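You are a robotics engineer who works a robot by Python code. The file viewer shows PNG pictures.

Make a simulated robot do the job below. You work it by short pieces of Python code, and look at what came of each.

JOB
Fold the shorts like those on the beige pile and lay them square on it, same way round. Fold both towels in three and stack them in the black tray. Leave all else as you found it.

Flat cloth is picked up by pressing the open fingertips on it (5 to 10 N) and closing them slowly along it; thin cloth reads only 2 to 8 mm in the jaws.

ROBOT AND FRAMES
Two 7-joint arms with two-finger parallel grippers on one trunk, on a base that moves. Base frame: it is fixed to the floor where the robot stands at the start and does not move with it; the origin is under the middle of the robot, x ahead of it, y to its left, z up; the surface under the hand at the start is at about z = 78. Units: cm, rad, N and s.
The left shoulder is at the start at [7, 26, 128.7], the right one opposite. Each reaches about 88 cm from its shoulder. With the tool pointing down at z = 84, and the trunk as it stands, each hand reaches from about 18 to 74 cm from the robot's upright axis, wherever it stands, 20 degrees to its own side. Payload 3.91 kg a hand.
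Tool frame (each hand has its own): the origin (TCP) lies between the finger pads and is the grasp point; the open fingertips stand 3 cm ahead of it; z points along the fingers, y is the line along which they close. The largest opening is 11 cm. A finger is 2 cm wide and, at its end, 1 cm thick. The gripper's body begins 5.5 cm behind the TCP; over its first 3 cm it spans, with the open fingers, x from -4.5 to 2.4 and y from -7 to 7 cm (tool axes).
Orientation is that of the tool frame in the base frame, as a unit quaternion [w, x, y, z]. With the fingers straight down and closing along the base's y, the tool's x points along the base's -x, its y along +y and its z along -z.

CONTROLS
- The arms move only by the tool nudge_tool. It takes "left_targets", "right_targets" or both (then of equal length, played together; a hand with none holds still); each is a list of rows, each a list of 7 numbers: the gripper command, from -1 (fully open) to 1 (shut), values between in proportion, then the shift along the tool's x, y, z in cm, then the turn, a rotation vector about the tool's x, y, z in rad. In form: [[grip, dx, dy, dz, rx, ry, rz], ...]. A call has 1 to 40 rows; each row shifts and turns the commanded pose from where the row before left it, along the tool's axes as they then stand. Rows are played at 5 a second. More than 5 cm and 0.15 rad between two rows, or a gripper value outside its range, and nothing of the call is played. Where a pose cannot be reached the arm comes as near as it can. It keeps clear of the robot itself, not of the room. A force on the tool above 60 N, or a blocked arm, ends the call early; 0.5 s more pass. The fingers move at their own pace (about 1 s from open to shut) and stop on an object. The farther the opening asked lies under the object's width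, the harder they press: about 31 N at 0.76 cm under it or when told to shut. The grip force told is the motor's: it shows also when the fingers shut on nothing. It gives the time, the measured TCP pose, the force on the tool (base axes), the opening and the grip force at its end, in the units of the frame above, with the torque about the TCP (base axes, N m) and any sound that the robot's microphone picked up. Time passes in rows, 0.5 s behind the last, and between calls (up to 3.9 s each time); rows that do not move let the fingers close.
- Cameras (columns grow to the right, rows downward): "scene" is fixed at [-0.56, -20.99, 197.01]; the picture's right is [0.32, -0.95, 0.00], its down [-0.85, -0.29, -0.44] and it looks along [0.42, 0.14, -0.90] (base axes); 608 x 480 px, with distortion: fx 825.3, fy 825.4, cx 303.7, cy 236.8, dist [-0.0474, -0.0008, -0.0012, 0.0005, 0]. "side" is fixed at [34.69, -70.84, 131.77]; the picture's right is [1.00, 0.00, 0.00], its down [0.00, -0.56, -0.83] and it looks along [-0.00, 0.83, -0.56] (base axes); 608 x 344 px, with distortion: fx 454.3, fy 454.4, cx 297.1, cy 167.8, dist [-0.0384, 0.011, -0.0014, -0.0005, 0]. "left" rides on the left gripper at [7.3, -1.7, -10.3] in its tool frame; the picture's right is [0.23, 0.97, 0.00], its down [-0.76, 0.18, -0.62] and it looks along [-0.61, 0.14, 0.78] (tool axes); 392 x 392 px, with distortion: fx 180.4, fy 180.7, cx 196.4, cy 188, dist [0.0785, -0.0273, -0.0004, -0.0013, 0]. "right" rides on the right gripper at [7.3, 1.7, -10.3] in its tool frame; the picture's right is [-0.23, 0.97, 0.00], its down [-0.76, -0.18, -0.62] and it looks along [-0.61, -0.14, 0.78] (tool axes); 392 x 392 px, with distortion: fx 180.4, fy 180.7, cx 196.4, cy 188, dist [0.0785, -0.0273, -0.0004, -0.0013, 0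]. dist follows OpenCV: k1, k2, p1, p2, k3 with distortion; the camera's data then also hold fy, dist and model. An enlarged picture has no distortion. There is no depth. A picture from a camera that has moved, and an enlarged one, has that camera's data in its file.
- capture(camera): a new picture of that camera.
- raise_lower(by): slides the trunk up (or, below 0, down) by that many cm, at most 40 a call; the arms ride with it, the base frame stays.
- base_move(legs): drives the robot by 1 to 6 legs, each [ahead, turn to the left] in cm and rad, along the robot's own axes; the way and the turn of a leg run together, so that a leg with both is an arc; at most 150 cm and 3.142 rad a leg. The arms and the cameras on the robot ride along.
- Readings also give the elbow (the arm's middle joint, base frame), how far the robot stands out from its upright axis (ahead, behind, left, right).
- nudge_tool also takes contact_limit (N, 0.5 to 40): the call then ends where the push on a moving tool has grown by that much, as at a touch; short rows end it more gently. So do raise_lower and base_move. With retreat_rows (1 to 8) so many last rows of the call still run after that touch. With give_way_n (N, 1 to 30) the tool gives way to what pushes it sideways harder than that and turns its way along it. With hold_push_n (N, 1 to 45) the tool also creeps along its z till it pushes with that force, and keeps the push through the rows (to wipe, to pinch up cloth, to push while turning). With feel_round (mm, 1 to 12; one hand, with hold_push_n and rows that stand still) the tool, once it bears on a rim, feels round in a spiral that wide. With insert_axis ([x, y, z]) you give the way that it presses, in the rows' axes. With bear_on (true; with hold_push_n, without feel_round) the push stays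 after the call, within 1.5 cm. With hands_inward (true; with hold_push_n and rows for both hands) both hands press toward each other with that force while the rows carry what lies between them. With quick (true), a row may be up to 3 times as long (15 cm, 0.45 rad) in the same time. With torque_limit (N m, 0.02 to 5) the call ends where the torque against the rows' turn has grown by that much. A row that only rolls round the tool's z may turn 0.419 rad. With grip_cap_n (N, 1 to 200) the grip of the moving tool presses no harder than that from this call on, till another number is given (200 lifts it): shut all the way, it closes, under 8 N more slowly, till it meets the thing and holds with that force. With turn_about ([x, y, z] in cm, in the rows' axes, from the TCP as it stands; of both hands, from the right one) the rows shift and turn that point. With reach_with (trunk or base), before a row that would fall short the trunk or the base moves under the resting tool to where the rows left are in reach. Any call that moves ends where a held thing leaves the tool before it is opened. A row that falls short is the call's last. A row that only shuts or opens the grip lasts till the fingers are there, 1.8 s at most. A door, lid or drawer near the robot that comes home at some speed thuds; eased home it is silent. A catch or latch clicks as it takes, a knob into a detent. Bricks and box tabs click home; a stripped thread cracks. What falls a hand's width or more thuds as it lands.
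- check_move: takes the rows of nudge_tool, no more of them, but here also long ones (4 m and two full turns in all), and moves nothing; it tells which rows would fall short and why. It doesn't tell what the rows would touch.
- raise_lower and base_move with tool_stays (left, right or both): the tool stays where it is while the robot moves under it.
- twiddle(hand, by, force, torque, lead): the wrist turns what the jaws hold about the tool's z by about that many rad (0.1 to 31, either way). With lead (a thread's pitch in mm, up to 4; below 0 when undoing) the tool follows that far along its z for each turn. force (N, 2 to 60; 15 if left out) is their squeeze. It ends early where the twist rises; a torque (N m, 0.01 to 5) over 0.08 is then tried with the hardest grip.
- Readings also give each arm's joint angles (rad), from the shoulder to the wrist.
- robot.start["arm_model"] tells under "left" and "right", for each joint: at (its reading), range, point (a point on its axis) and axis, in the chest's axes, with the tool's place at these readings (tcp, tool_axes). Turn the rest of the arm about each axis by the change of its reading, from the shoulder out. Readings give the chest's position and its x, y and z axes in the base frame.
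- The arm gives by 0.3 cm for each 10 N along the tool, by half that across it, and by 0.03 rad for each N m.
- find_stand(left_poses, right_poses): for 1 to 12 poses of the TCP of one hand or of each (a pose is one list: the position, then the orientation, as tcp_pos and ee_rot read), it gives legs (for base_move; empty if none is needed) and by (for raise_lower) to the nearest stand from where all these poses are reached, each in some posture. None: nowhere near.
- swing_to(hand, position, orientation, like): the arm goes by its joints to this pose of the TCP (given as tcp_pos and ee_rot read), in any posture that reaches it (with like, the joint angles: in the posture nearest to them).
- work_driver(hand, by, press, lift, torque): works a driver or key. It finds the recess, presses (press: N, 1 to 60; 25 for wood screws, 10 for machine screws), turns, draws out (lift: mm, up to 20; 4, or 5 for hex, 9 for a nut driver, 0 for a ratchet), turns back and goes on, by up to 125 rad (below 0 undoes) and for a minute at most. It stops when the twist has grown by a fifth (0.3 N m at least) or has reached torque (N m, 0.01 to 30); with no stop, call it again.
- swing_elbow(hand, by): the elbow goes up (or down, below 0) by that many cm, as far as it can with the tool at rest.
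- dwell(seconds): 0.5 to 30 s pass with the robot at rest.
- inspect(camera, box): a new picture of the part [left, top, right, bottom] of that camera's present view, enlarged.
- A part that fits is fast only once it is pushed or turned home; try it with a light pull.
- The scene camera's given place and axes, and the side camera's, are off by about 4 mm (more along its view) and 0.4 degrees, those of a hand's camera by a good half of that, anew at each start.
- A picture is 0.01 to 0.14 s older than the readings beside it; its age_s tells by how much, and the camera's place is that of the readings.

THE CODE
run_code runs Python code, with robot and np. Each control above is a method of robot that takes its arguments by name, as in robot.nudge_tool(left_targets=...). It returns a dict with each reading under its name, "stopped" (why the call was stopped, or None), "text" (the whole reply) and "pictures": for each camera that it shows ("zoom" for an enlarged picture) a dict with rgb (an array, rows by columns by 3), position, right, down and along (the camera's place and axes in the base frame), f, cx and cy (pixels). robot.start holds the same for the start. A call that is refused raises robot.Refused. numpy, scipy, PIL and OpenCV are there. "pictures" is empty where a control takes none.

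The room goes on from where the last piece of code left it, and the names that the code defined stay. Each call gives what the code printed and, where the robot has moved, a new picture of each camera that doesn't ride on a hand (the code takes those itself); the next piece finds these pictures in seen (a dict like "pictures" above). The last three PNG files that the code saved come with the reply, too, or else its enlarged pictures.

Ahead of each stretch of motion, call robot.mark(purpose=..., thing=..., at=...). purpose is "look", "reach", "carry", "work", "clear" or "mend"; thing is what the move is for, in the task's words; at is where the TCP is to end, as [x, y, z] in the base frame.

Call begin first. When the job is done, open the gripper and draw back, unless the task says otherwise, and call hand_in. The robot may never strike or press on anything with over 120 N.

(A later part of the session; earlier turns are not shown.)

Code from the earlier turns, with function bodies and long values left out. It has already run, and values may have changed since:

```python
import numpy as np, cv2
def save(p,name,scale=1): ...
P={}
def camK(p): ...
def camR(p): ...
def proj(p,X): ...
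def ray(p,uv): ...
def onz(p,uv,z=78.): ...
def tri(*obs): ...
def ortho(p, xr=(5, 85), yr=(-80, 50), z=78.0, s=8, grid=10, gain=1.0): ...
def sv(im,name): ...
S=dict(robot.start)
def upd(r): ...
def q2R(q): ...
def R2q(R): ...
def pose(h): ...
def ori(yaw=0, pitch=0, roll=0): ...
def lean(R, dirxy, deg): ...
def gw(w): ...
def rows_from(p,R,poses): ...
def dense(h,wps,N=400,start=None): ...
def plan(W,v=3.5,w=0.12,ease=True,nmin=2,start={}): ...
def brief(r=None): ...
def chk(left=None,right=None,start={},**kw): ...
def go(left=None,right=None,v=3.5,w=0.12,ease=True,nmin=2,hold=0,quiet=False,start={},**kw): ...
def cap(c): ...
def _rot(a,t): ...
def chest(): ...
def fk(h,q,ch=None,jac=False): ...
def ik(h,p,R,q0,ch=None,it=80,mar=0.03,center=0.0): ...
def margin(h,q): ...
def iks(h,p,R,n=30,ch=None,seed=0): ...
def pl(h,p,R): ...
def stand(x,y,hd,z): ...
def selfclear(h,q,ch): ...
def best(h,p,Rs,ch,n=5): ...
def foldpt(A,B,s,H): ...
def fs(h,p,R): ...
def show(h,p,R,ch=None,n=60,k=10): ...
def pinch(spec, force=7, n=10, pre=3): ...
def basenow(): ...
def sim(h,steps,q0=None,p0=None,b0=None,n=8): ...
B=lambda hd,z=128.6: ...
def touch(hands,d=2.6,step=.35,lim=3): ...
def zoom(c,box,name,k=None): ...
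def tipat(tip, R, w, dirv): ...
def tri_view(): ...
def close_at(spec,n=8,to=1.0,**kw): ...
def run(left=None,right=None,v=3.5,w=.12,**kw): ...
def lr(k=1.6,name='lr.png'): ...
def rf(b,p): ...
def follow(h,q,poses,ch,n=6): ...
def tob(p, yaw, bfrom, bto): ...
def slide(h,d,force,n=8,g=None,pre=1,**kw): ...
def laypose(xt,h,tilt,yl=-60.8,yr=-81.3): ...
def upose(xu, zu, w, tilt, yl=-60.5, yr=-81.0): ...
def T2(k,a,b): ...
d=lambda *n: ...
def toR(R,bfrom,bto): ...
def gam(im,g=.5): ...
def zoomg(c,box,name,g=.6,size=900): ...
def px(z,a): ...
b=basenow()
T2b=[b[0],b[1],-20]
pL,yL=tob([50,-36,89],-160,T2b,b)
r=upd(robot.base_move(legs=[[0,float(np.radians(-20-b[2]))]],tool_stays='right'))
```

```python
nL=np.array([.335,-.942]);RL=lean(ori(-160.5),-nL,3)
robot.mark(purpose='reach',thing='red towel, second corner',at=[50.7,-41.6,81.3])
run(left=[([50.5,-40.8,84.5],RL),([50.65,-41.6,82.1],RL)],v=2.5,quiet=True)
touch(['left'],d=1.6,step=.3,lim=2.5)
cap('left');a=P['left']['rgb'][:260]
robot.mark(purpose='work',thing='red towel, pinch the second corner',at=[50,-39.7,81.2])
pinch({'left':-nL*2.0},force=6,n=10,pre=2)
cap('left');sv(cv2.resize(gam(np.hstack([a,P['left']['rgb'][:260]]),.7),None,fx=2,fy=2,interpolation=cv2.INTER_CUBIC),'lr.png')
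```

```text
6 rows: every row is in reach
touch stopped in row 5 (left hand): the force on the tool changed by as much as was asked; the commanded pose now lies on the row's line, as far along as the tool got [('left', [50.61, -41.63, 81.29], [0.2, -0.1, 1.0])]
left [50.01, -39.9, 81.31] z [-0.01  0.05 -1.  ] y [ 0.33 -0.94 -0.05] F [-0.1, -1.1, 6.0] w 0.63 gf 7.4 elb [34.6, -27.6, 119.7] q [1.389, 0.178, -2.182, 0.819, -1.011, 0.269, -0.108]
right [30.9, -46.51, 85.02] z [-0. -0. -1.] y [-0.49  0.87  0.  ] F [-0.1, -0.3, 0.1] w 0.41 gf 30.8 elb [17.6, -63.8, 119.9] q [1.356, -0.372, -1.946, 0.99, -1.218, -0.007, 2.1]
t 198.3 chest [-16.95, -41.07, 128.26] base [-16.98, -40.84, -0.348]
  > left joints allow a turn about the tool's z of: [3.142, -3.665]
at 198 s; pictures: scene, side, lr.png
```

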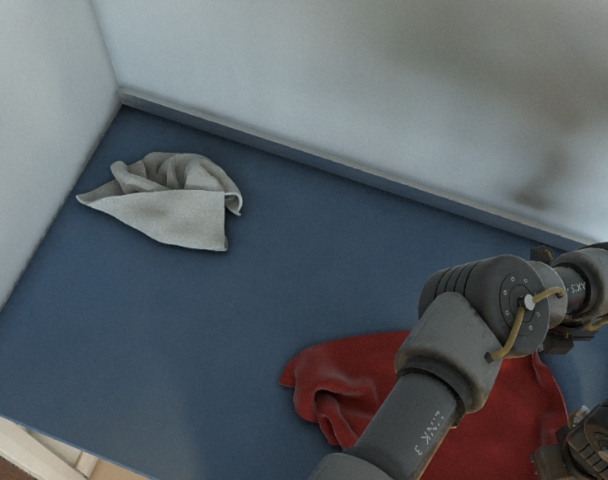

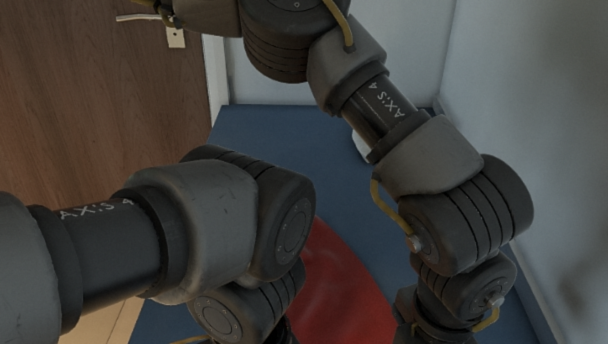

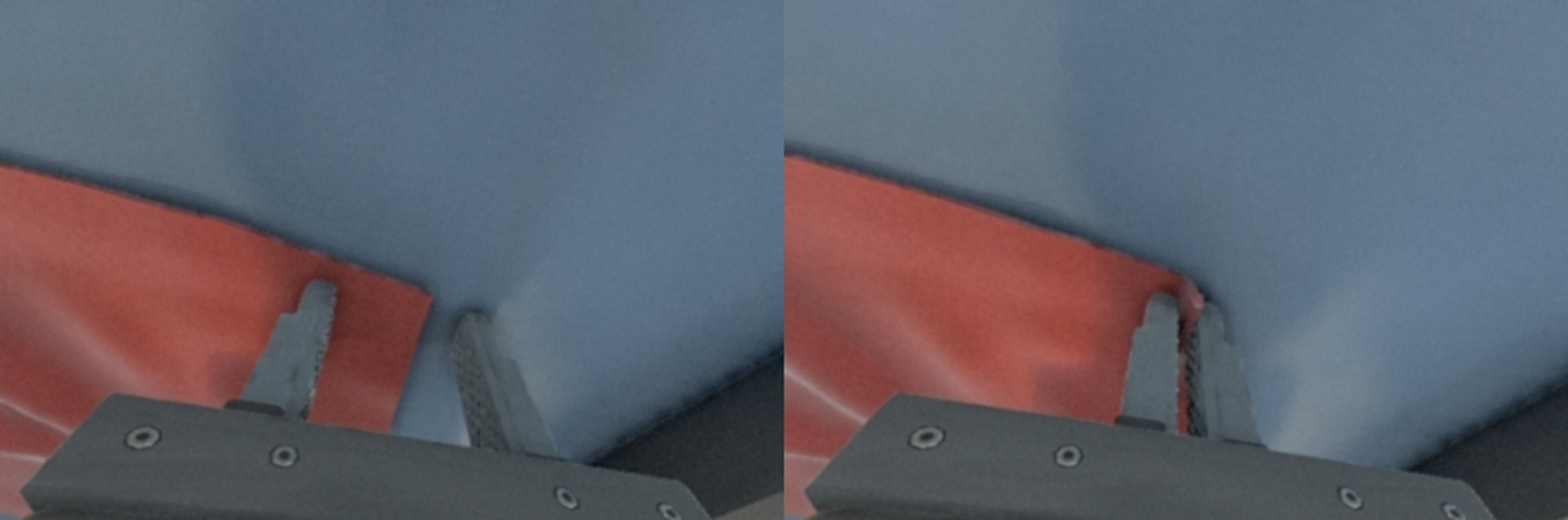

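```python
def pair(c,yaw,span,tilt,tips=True):
    # c: centre between the fingertips; yaw: direction (deg) of the closing axis (towel normal); left hand on its left
    a=np.radians(yaw);f=np.array([np.cos(a),np.sin(a),0]);l=np.array([-f[1],f[0],0]);out=[]
    for s,yw in((1,-90),(-1,90)):
        R=lean(ori(yaw+yw),f,tilt);out.append((np.array(c,float)+s*l*span/2-(R.apply([0,0,3]) if tips else 0),R))
    return out
def runp(seq,**kw): return run(left=[s[0] for s in seq],right=[s[1] for s in seq],**kw)
def chkp(seq,**kw): return chk(left=[s[0] for s in seq],right=[s[1] for s in seq],**kw)
b=basenow()
seq=[pair([40,-43,88],-66,20.5,0),pair([38,-45,102],-48,20.7,12),pair([36,-50,115],-30,21,28),pair(rf(b,[55,0,127]),-20,21,42)]
chkp(seq)
for zt in(128.3,135):
  bb=[-2,-53,-10,zt];print(zt)
  for i,(h,q) in enumerate((('left',[2.0,.1,-1.9,1.5,-1.2,0,1.4]),('right',[2.0,.2,-1.9,1.5,-1.2,0,1.2]))):
    ps=[pair([x,-70.9,z],-1.7,21,t)[i] for x,z,t in[(46,127,40),(47,119,35),(62,105,28),(47,91,15),(58,80.5,15)]]
    print(h,follow(h,q,ps,stand(*bb)))
```

```text
18 rows: every row is in reach
128.3
left (0.013072774990774059, array([ 1.43, -0.1 , -2.15,  1.06, -0.96, -0.13,  1.39]))
right (0.014759304690844998, array([ 1.39,  0.29, -1.99,  1.2 , -0.89, -0.19,  0.78]))
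135
left (0.0019194482120321146, array([ 1.26, -0.15, -2.14,  0.81, -0.89, -0.14,  1.23]))
right (0.008806537780807918, array([ 1.24,  0.24, -1.96,  0.99, -0.8 , -0.19,  0.64]))
at 198 s; pictures: scene, side
```

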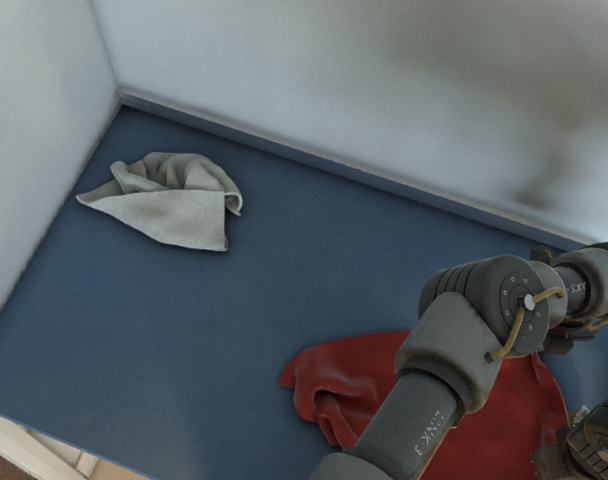

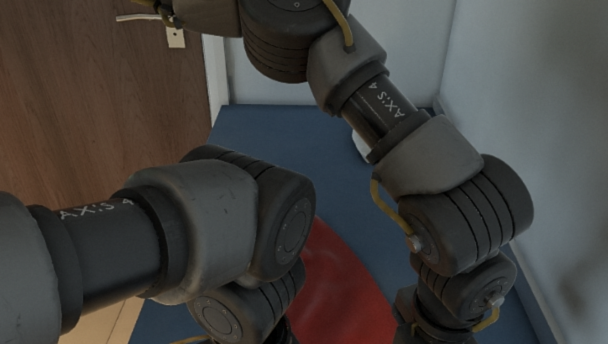

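```python
robot.mark(purpose='carry',thing='red towel',at=[37,-35,131])
seq=[pair([40,-43,88],-66,20.5,0),pair([38.5,-43.5,102],-50,20.7,12),pair([37.5,-44,116],-35,21,28),pair([37,-45,129],-22,21,42)]
runp(seq,v=3.2)
cap('left');cap('right');sv(cv2.resize(gam(np.hstack([P['left']['rgb'],P['right']['rgb']]),.7),None,fx=2,fy=2,interpolation=cv2.INTER_CUBIC),'lr.png')
```

```text
19 rows: every row is in reach
left [39.15, -34.4, 130.98] z [ 0.61 -0.25 -0.75] y [ 0.69 -0.28  0.66] F [0.6, -0.4, -0.7] w 0.55 gf 4.8 elb [23.0, -4.5, 153.5] q [2.564, 0.693, -1.976, 2.265, -1.239, 0.016, 1.504]
right [31.36, -53.87, 131.21] z [ 0.62 -0.25 -0.74] y [-0.69  0.28 -0.67] F [0.0, -0.2, -0.5] w 0.41 gf 31.7 elb [3.8, -66.9, 158.4] q [2.55, -0.155, -1.864, 1.789, -1.218, 0.175, 1.962]
t 202.6 chest [-16.84, -41.0, 128.26] base [-16.98, -40.84, -0.348]
  > left joints allow a turn about the tool's z of: [4.363, -1.396]
  > right joints allow a turn about the tool's z of: [1.047, -4.014]
at 203 s; pictures: scene, side, lr.png
```

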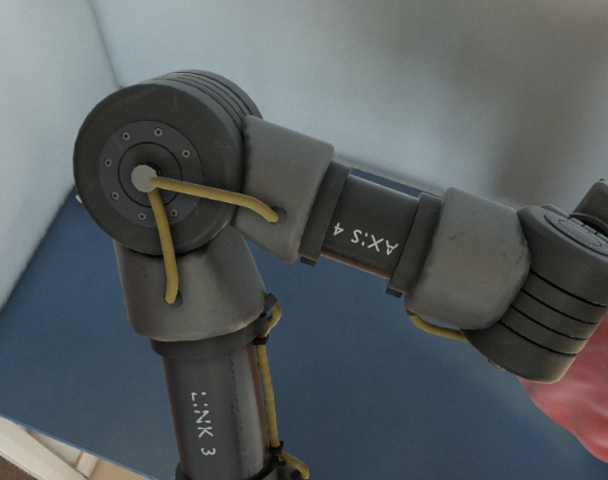

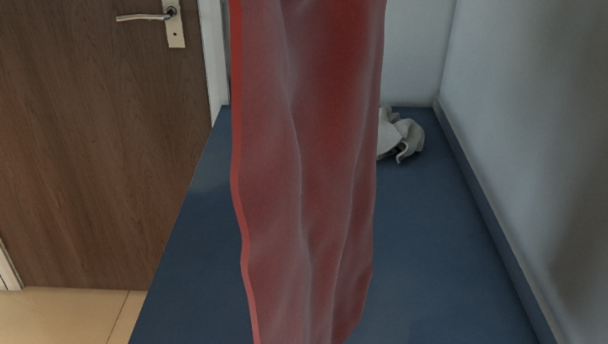

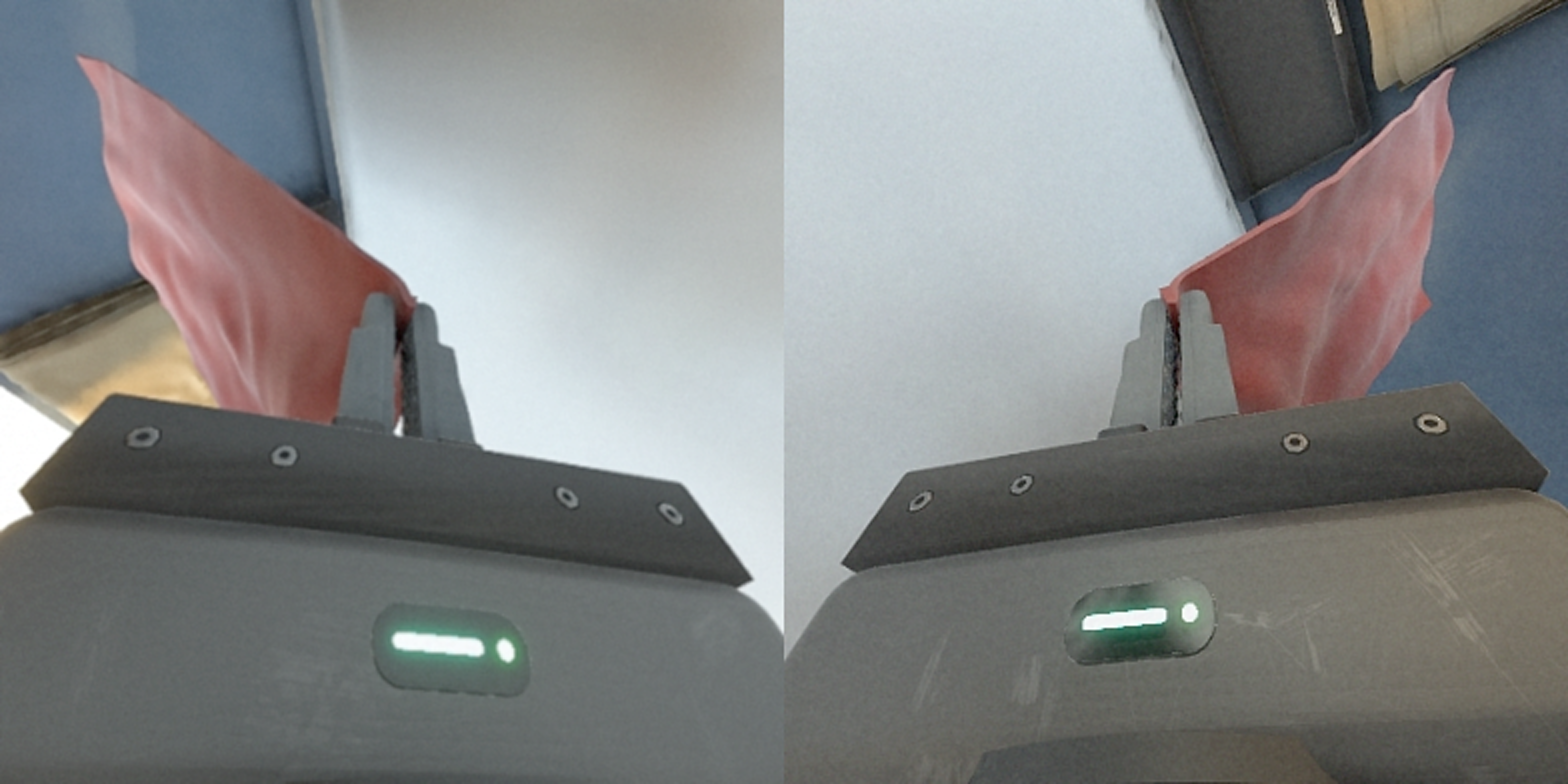

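```python
X,e=tri((P['left'],(77/2,56/2)),(P['right'],((1431-784)/2,305/2)));print('bottom left',X,e)
print('bottom right',onz(P['right'],[((1454-784)/2,68/2)],X[2]))
def tips(h): p,R=pose(h);return p+R.apply([0,0,3])
print(tips('left'),tips('right'))
za=zoomg('left',[170,125,240,195],'z1.png',size=600);zb=zoomg('right',[160,120,230,190],'z2.png',size=600)
```

```text
bottom left [ 40.87 -32.96  86.55] [0.29, 0.29]
bottom right [[ 34.26 -56.89  86.55]]
[ 40.99 -35.15 128.73] [ 33.23 -54.62 128.98]
at 206 s; pictures: z1.png, z2.png
```

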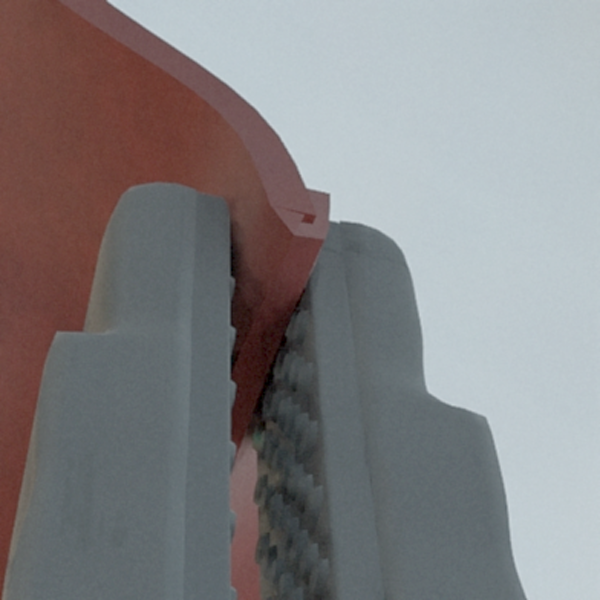

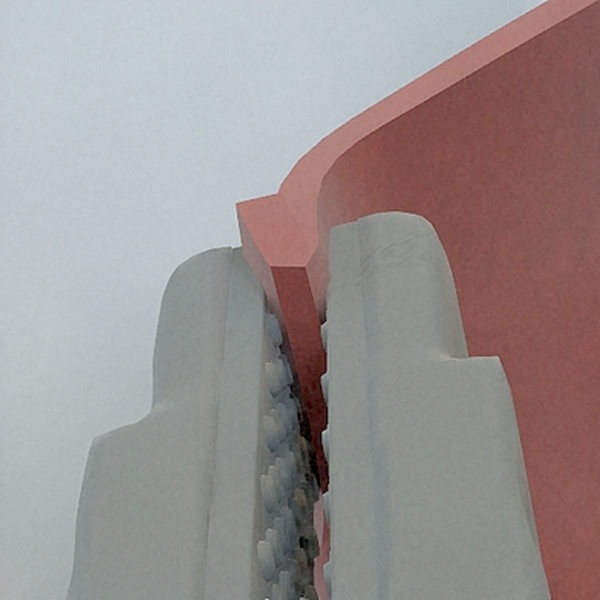

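```python
robot.mark(purpose='carry',thing='red towel to the black tray',at=[44.5,-60.4,128])
b=basenow();T3=[-2,-53,-10];dx,dy=T3[0]-b[0],T3[1]-b[1];hd=np.degrees(np.arctan2(dy,dx))
r=upd(robot.base_move(legs=[[0,float(np.radians(hd-b[2]))],[float(np.hypot(dx,dy)),0]]));brief(r)
if not r['stopped']:
    r=upd(robot.base_move(legs=[[0,float(np.radians(T3[2]-basenow()[2]))]],tool_stays='both'));brief(r);print(basenow())
YC=-70.9
seqZ=[pair([x,YC-(x-55)*.03,z],-1.7,21,t) for x,z,t in[(46.5,127,38),(47.5,120.5,36),(62,106,28),(47,91,15),(58,81,15)]]
chkp(seqZ)
```

```text
left [52.72, -65.09, 131.05] z [ 0.5  -0.44 -0.75] y [ 0.56 -0.49  0.67] F [0.2, -0.2, -0.4] w 0.55 gf 4.9 elb [47.4, -31.4, 153.4] q [2.562, 0.7, -1.974, 2.269, -1.239, 0.01, 1.504]
right [38.85, -80.96, 131.24] z [ 0.5  -0.44 -0.74] y [-0.56  0.49 -0.67] F [0.0, -0.3, -0.6] w 0.41 gf 31.2 elb [8.7, -84.3, 158.4] q [2.548, -0.155, -1.862, 1.791, -1.218, 0.173, 1.96]
t 209.1 chest [-2.39, -52.91, 128.27] base [-2.4, -52.81, -0.687]
left [52.74, -65.46, 130.95] z [ 0.49 -0.45 -0.75] y [ 0.56 -0.5   0.66] F [0.2, 0.1, 0.1] w 0.55 gf 4.4 elb [37.5, -30.3, 153.5] q [2.325, 0.171, -1.834, 1.766, -0.951, 0.047, 1.18]
right [38.77, -81.29, 131.2] z [ 0.5  -0.44 -0.74] y [-0.56  0.49 -0.67] F [0.1, 0.0, -0.1] w 0.41 gf 30.8 elb [17.0, -89.6, 160.7] q [2.655, 0.248, -1.979, 2.285, -1.415, 0.262, 2.337]
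t 214.6 chest [-2.3, -53.02, 128.25] base [-2.28, -52.91, -0.179]
[ -1.89 -53.1  -10.29 128.25]
27 rows: every row is in reach
at 215 s; pictures: scene, side
```

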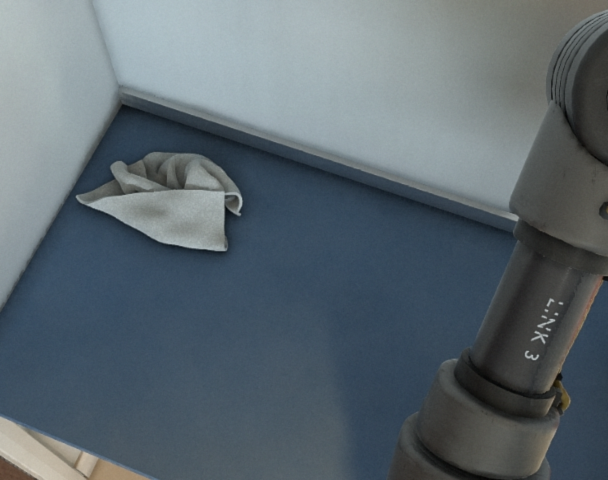

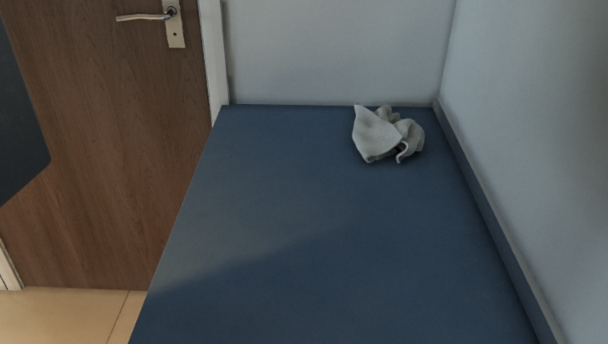

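```python
robot.mark(purpose='carry',thing='red towel to the black tray',at=[46,-60,128])
SP=21.3
runp([pair([47.5,-70.7,125.5],-1.7,SP,33)],v=2.5,w=.08,hold=3)
def lr2(g=.6,k=2,rows=260,name='lr.png'):
    cap('left');cap('right');sv(cv2.resize(gam(np.hstack([P['left']['rgb'][:rows],P['right']['rgb'][:rows]]),g),None,fx=k,fy=k,interpolation=cv2.INTER_CUBIC),name)
lr2()
def both_ortho(z,xr=(38,70),yr=(-92,-50),s=16,g=.55,grid=5): sv(np.hstack([gam(ortho(P[c],xr=xr,yr=yr,s=s,z=z,grid=grid),g) for c in('left','right')]),'o3.png')
both_ortho(83)
```

```text
11 rows: every row is in reach
left [46.25, -59.91, 127.98] z [ 0.54 -0.01 -0.84] y [ 0.84 -0.03  0.54] F [0.3, 0.0, -0.3] w 0.55 gf 4.7 elb [30.9, -37.0, 158.3] q [2.519, -0.038, -1.922, 1.904, -1.189, 0.271, 2.033]
right [45.54, -81.3, 128.01] z [ 0.55 -0.02 -0.84] y [-0.84  0.03 -0.55] F [0.1, 0.0, -0.3] w 0.41 gf 31.5 elb [18.5, -100.7, 153.9] q [2.47, 0.545, -1.99, 2.131, -1.133, 0.108, 1.429]
t 218.4 chest [-2.27, -52.98, 128.25] base [-2.28, -52.91, -0.179]
  > left joints allow a turn about the tool's z of: [5.236, -0.873]
  > right joints allow a turn about the tool's z of: [1.571, -4.363]
at 219 s; pictures: scene, side, lr.png, o3.png
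```

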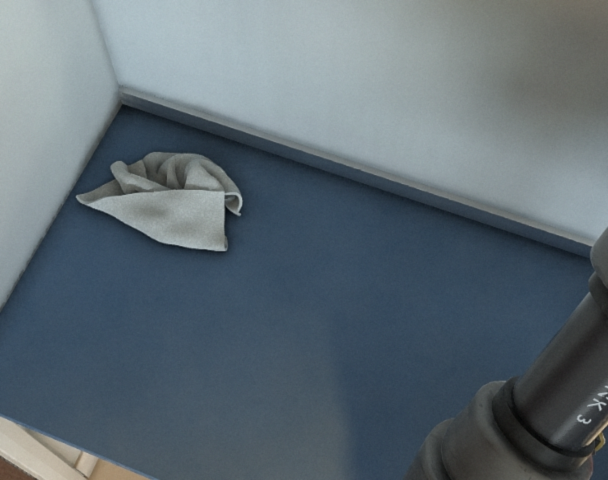

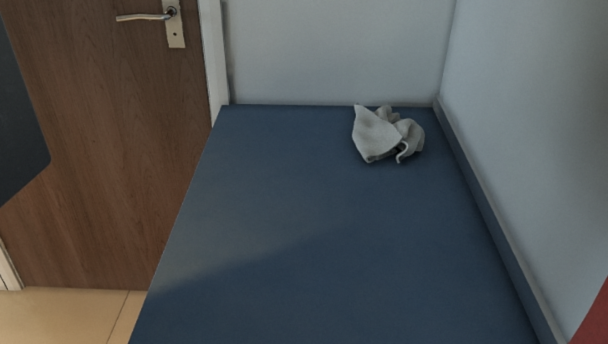

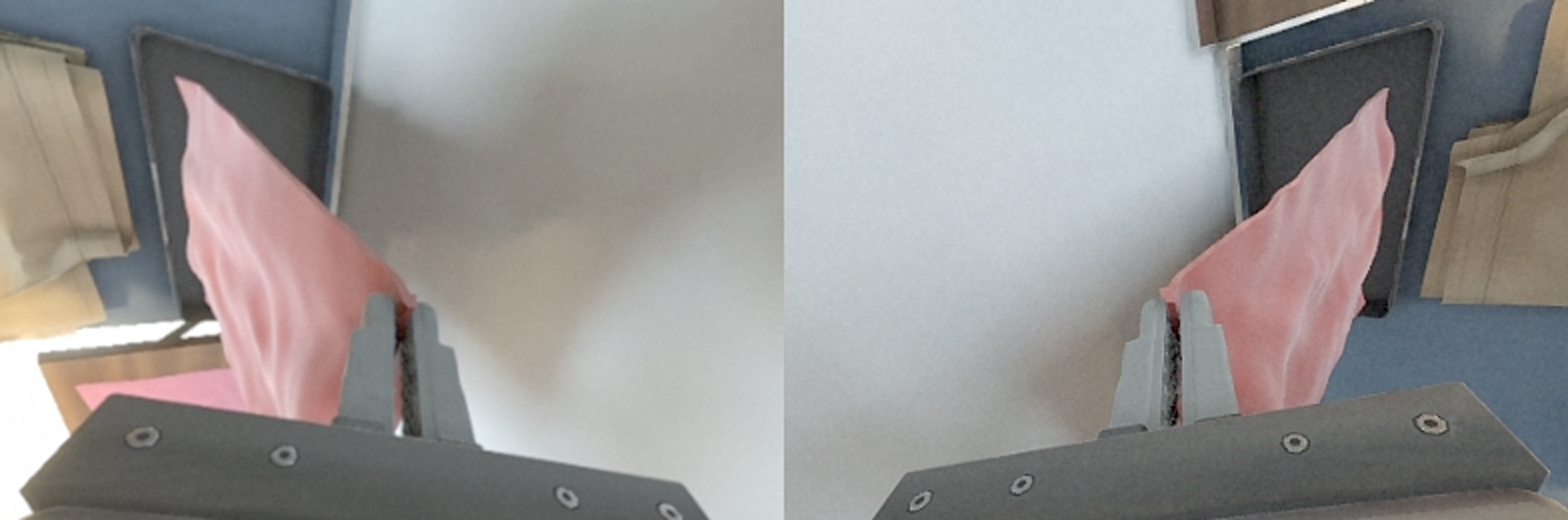

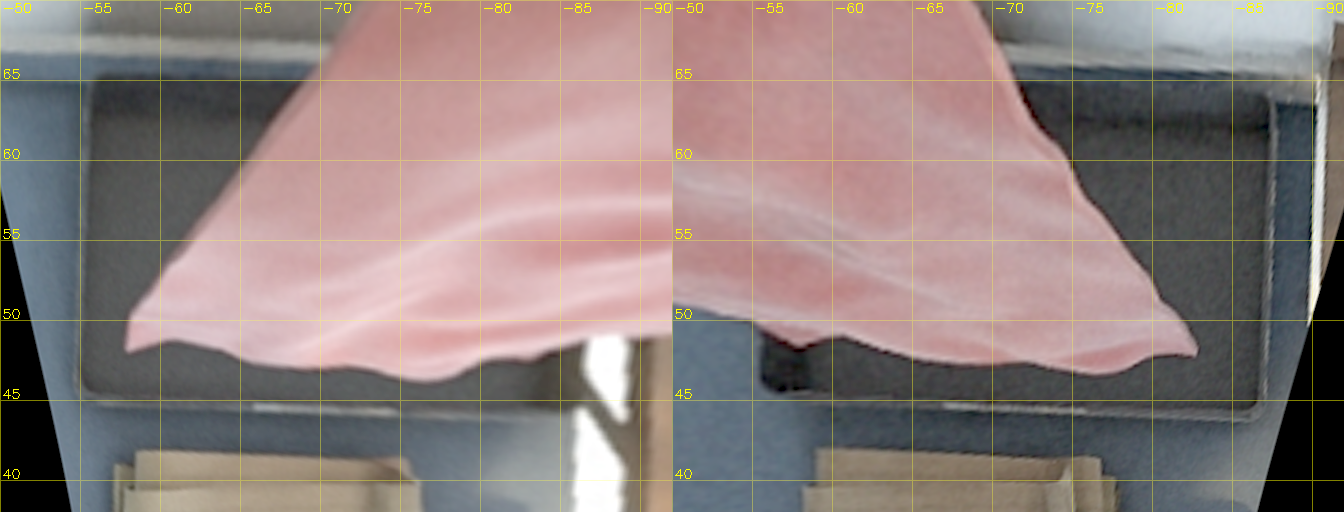

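```python
def tp(x,h,t,z0=78.5,yc=-71.2): return pair([x,yc-(x-55)*.03,z0+h],-1.9,SP,t)
robot.mark(purpose='work',thing='red towel, lay the first third in the tray',at=[61.3,-60.7,108.5])
runp([tp(47.3,43.6,33),tp(48.8,41.5,33),tp(52,39,33),tp(57,33.8,34),tp(62.7,27.8,35)],v=1.8,w=.08)
lr2();both_ortho(79)
```

```text
17 rows: every row is in reach
left [61.29, -60.88, 108.8] z [ 0.57 -0.03 -0.82] y [ 0.82 -0.02  0.57] F [0.5, -0.1, -0.3] w 0.55 gf 4.5 elb [42.9, -39.9, 141.7] q [1.984, -0.065, -2.152, 1.524, -1.075, -0.168, 1.735]
right [60.58, -82.11, 108.8] z [ 0.57 -0.02 -0.82] y [-0.82  0.03 -0.57] F [0.2, -0.1, 0.0] w 0.41 gf 30.8 elb [31.2, -97.7, 140.2] q [1.958, 0.389, -2.15, 1.663, -0.845, -0.225, 1.108]
t 223.8 chest [-2.32, -53.01, 128.2] base [-2.28, -52.91, -0.179]
  > left joints allow a turn about the tool's z of: [4.887, -1.396]
  > right joints allow a turn about the tool's z of: [2.094, -4.189]
at 224 s; pictures: scene, side, lr.png, o3.png
```

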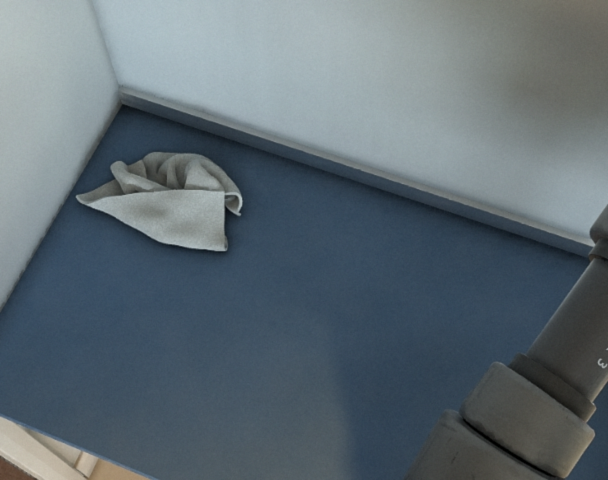

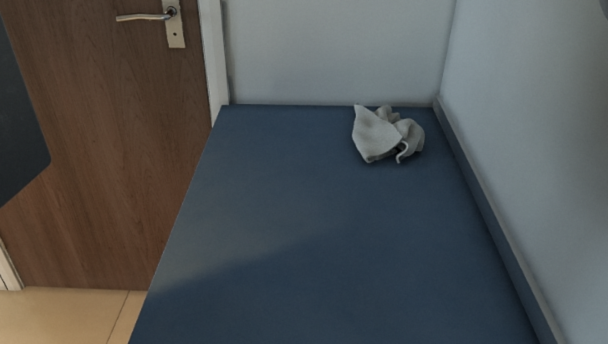

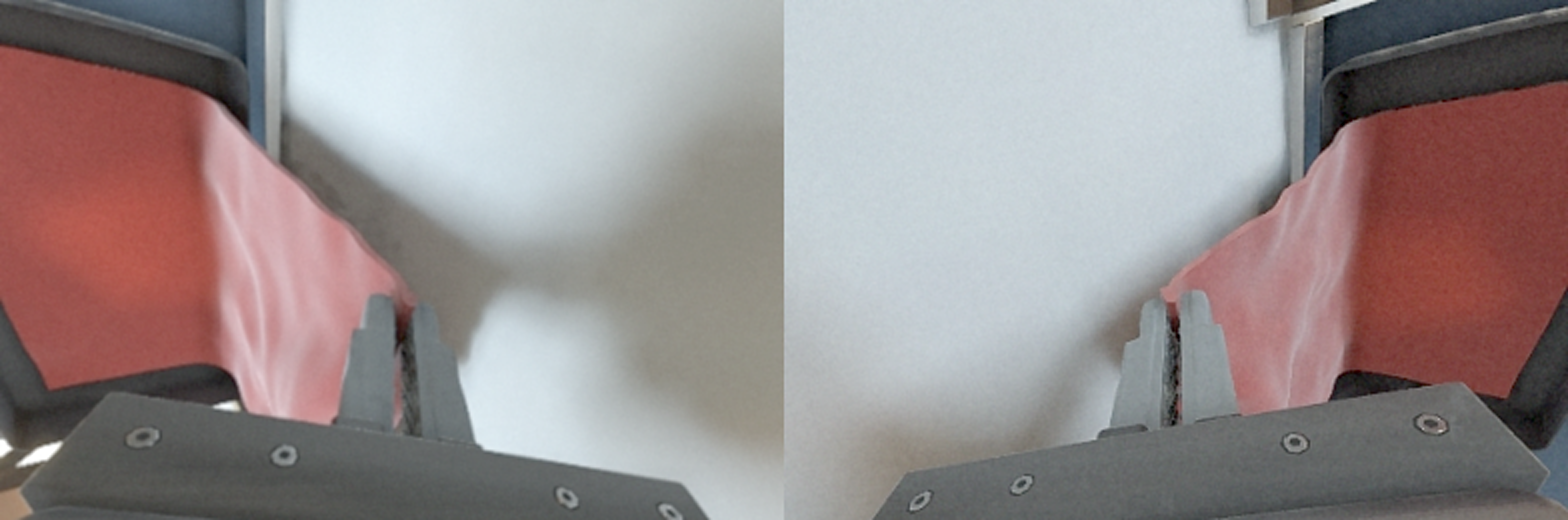

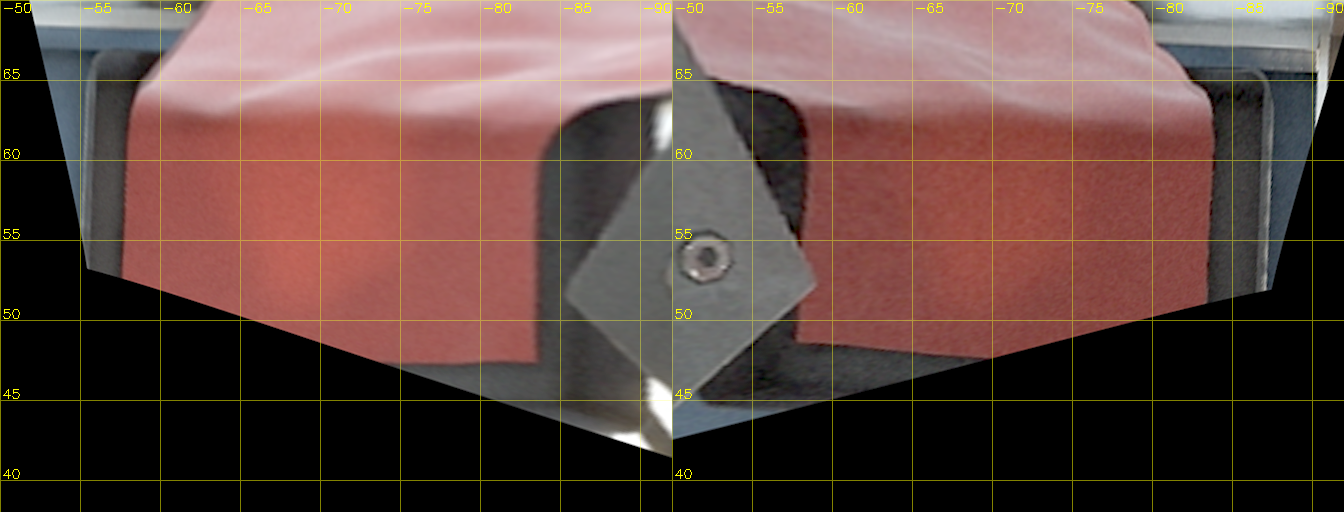

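```python
robot.mark(purpose='work',thing='red towel, fold the second third',at=[46.8,-60.3,94])
runp([tp(60.5,26.3,32),tp(55,20.4,25),tp(47.4,12.8,16)],v=1.8,w=.08)
lr2();both_ortho(79.5)
```

```text
14 rows: every row is in reach
left [46.98, -60.33, 94.2] z [ 0.28 -0.   -0.96] y [ 0.96 -0.03  0.28] F [0.7, -0.2, 0.2] w 0.55 gf 4.5 elb [44.7, -41.3, 132.8] q [1.738, -0.094, -2.131, 1.728, -1.084, -0.178, 1.957]
right [46.23, -81.64, 94.09] z [ 0.28 -0.01 -0.96] y [-0.96  0.03 -0.28] F [0.2, -0.3, 0.1] w 0.41 gf 31.4 elb [31.9, -99.9, 132.2] q [1.733, 0.447, -2.168, 1.918, -0.946, -0.304, 1.258]
t 227.6 chest [-2.31, -53.03, 128.21] base [-2.28, -52.91, -0.179]
  > left joints allow a turn about the tool's z of: [5.061, -1.047]
  > right joints allow a turn about the tool's z of: [1.745, -4.363]
at 228 s; pictures: scene, side, lr.png, o3.png
```

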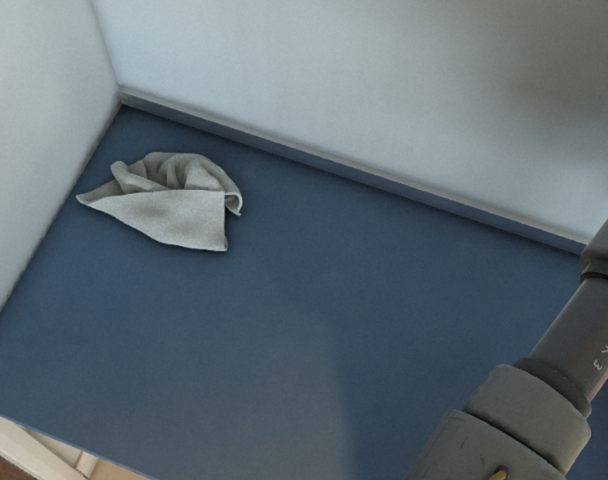

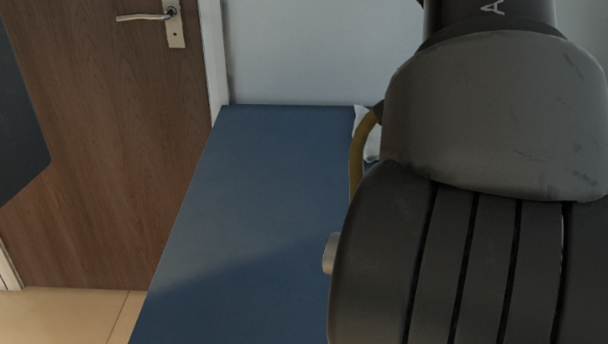

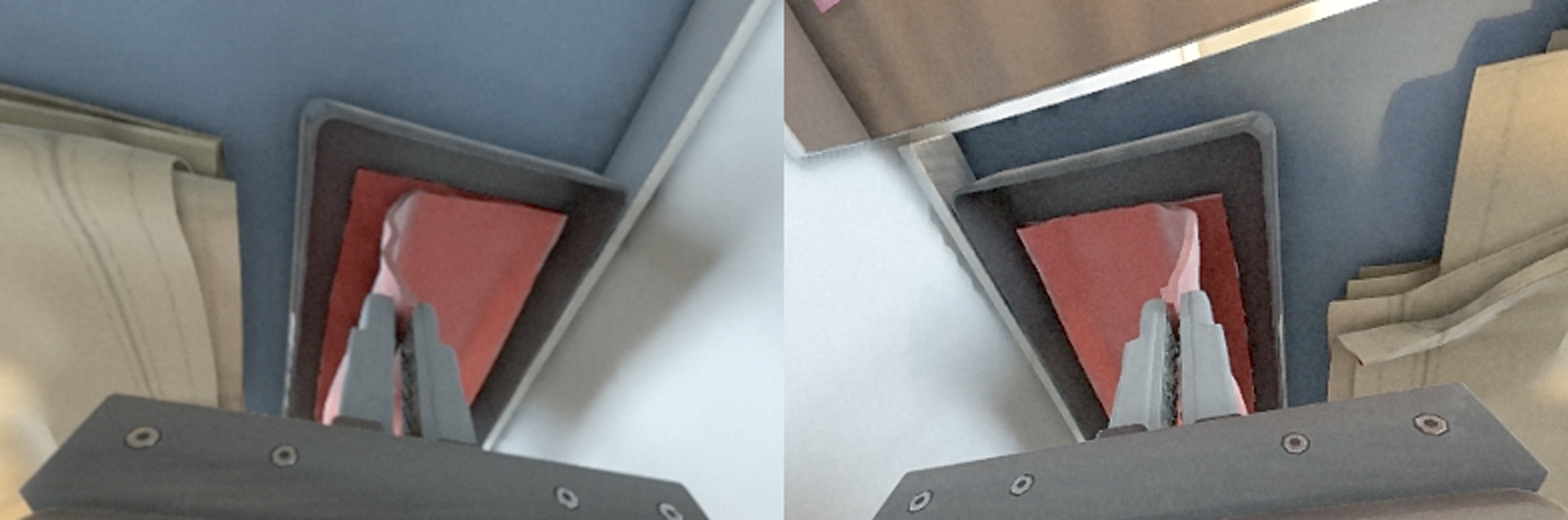

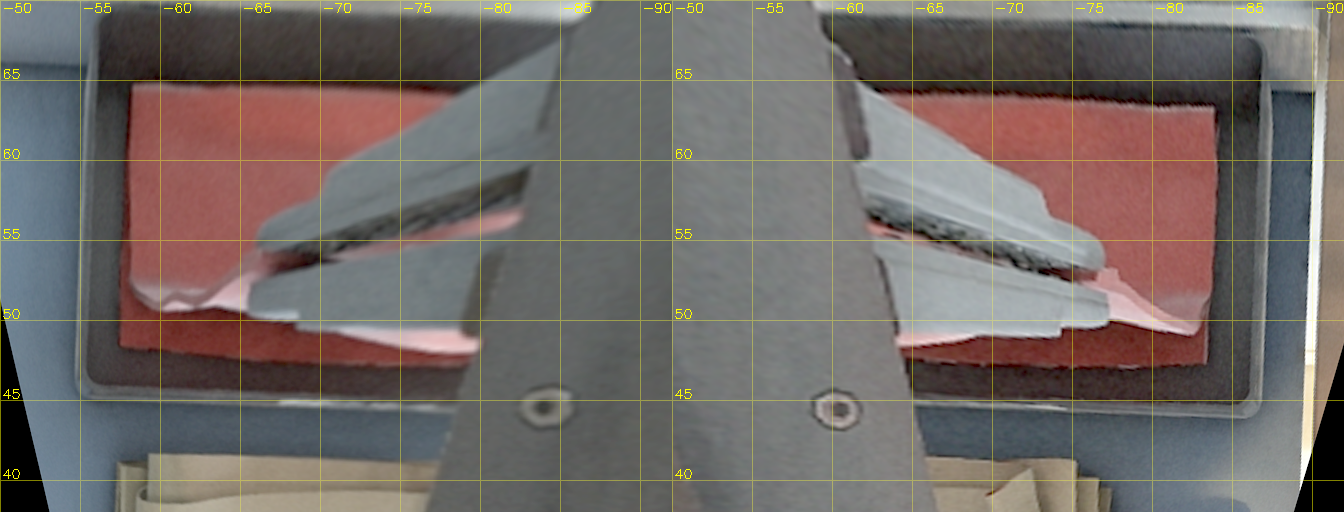

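```python
robot.mark(purpose='work',thing='red towel, fold the last third',at=[58.4,-60.7,84])
runp([tp(49,11.3,15),tp(54,6.7,13),tp(58.7,2.6,12)],v=1.6,w=.08,contact_limit=8)
lr2();both_ortho(80)
```

```text
12 rows: every row is in reach
left [58.44, -60.68, 83.97] z [ 0.21 -0.01 -0.98] y [ 0.98 -0.04  0.21] F [0.1, -0.2, 0.1] w 0.55 gf 4.9 elb [44.1, -41.9, 121.5] q [1.433, -0.112, -2.138, 0.993, -0.977, -0.038, 1.34]
right [57.74, -81.84, 84.02] z [ 0.21 -0.   -0.98] y [-0.98  0.03 -0.21] F [-0.1, -0.1, 0.2] w 0.41 gf 31.1 elb [35.4, -92.2, 122.8] q [1.47, 0.223, -2.162, 1.141, -0.824, -0.009, 0.853]
t 234.5 chest [-2.29, -53.0, 128.28] base [-2.28, -52.91, -0.179]
  > left joints allow a turn about the tool's z of: [4.538, -4.363]
  > right joints allow a turn about the tool's z of: [5.76, -4.014]
at 234 s; pictures: scene, side, lr.png, o3.png
```

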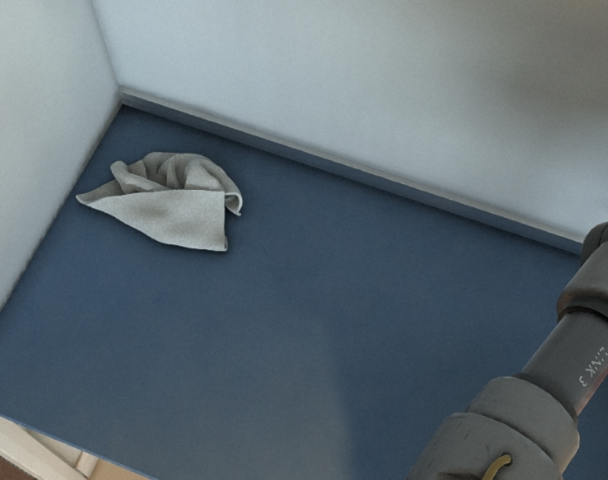

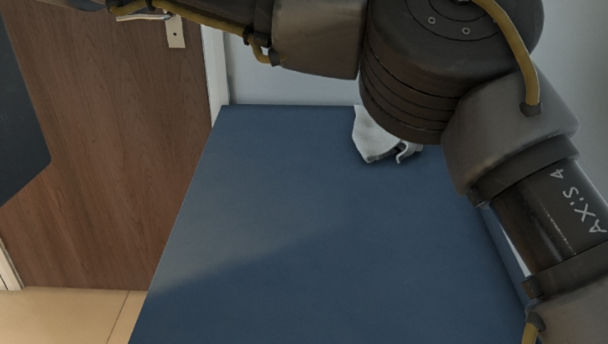

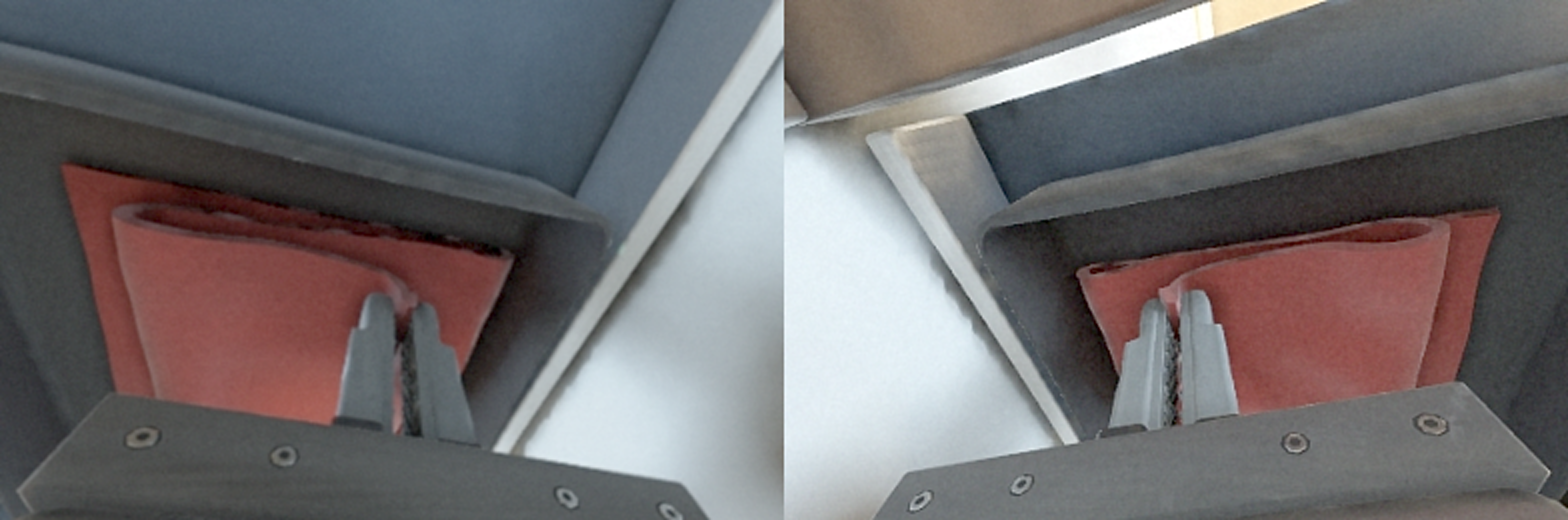

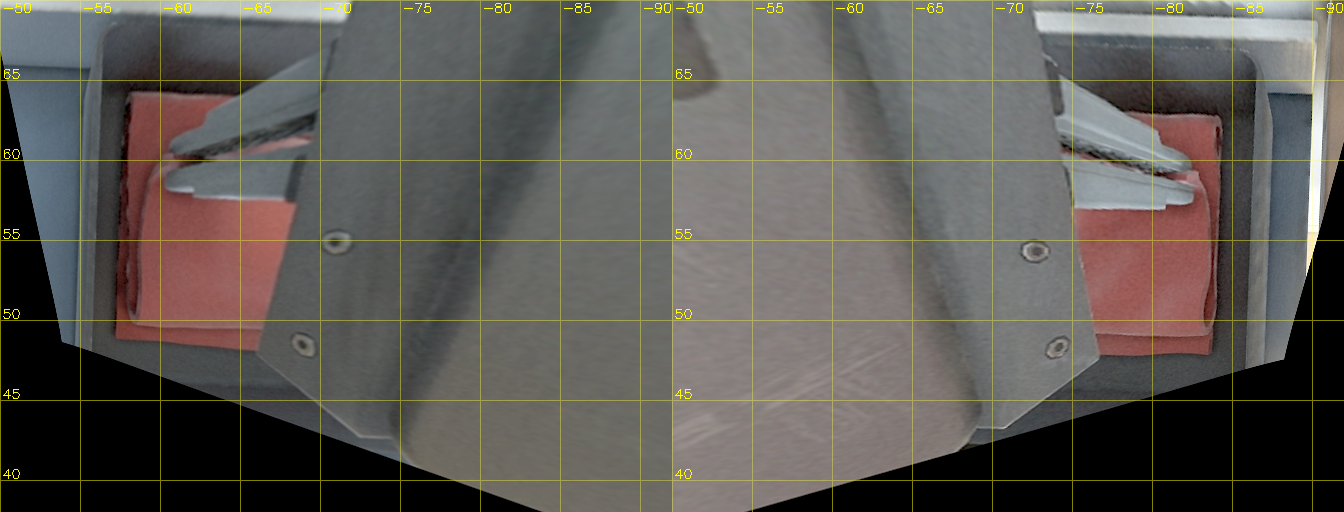

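```python
SP=21.9
robot.mark(purpose='work',thing='red towel, set the last edge down',at=[58.6,-60.4,83.1])
runp([tp(58.9,1.8,11,yc=-70.95)],v=.6,contact_limit=3,quiet=True);print(S['left_wrist_force'],S['right_wrist_force'],S['left_tcp_pos'])
robot.mark(purpose='clear',thing='red towel',at=[54,-60.4,96])
close_at({'left':(1.2,0,.25),'right':(1.2,0,.25)},to=gw(3.2),n=4)
runp([tp(59.8,5,11,yc=-70.95),tp(55,14,6,yc=-70.95)],v=2.5,quiet=True)
lr2();both_ortho(80)
```

```text
4 rows: every row is in reach
[0.1, -0.3, 0.1] [-0.1, -0.2, 0.3] [58.67, -60.11, 83.3]
left [59.88, -60.08, 83.53] z [ 0.19 -0.01 -0.98] y [ 0.98 -0.03  0.19] F [0.4, 0.1, 0.2] w 3.18 gf 0.1 elb [43.9, -42.3, 120.8] q [1.415, -0.124, -2.152, 0.888, -0.969, 0.035, 1.271]
right [59.21, -82.02, 83.47] z [ 0.19 -0.   -0.98] y [-0.98  0.04 -0.19] F [0.2, -0.2, 0.3] w 3.22 gf 0.0 elb [35.8, -90.3, 121.8] q [1.445, 0.171, -2.171, 0.998, -0.836, 0.079, 0.806]
t 237.0 chest [-2.29, -53.01, 128.27] base [-2.28, -52.91, -0.179]
  > left joints allow a turn about the tool's z of: [4.538, -4.363]
  > right joints allow a turn about the tool's z of: [5.76, -4.014]
8 rows: every row is in reach
at 239 s; pictures: scene, side, lr.png, o3.png
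```

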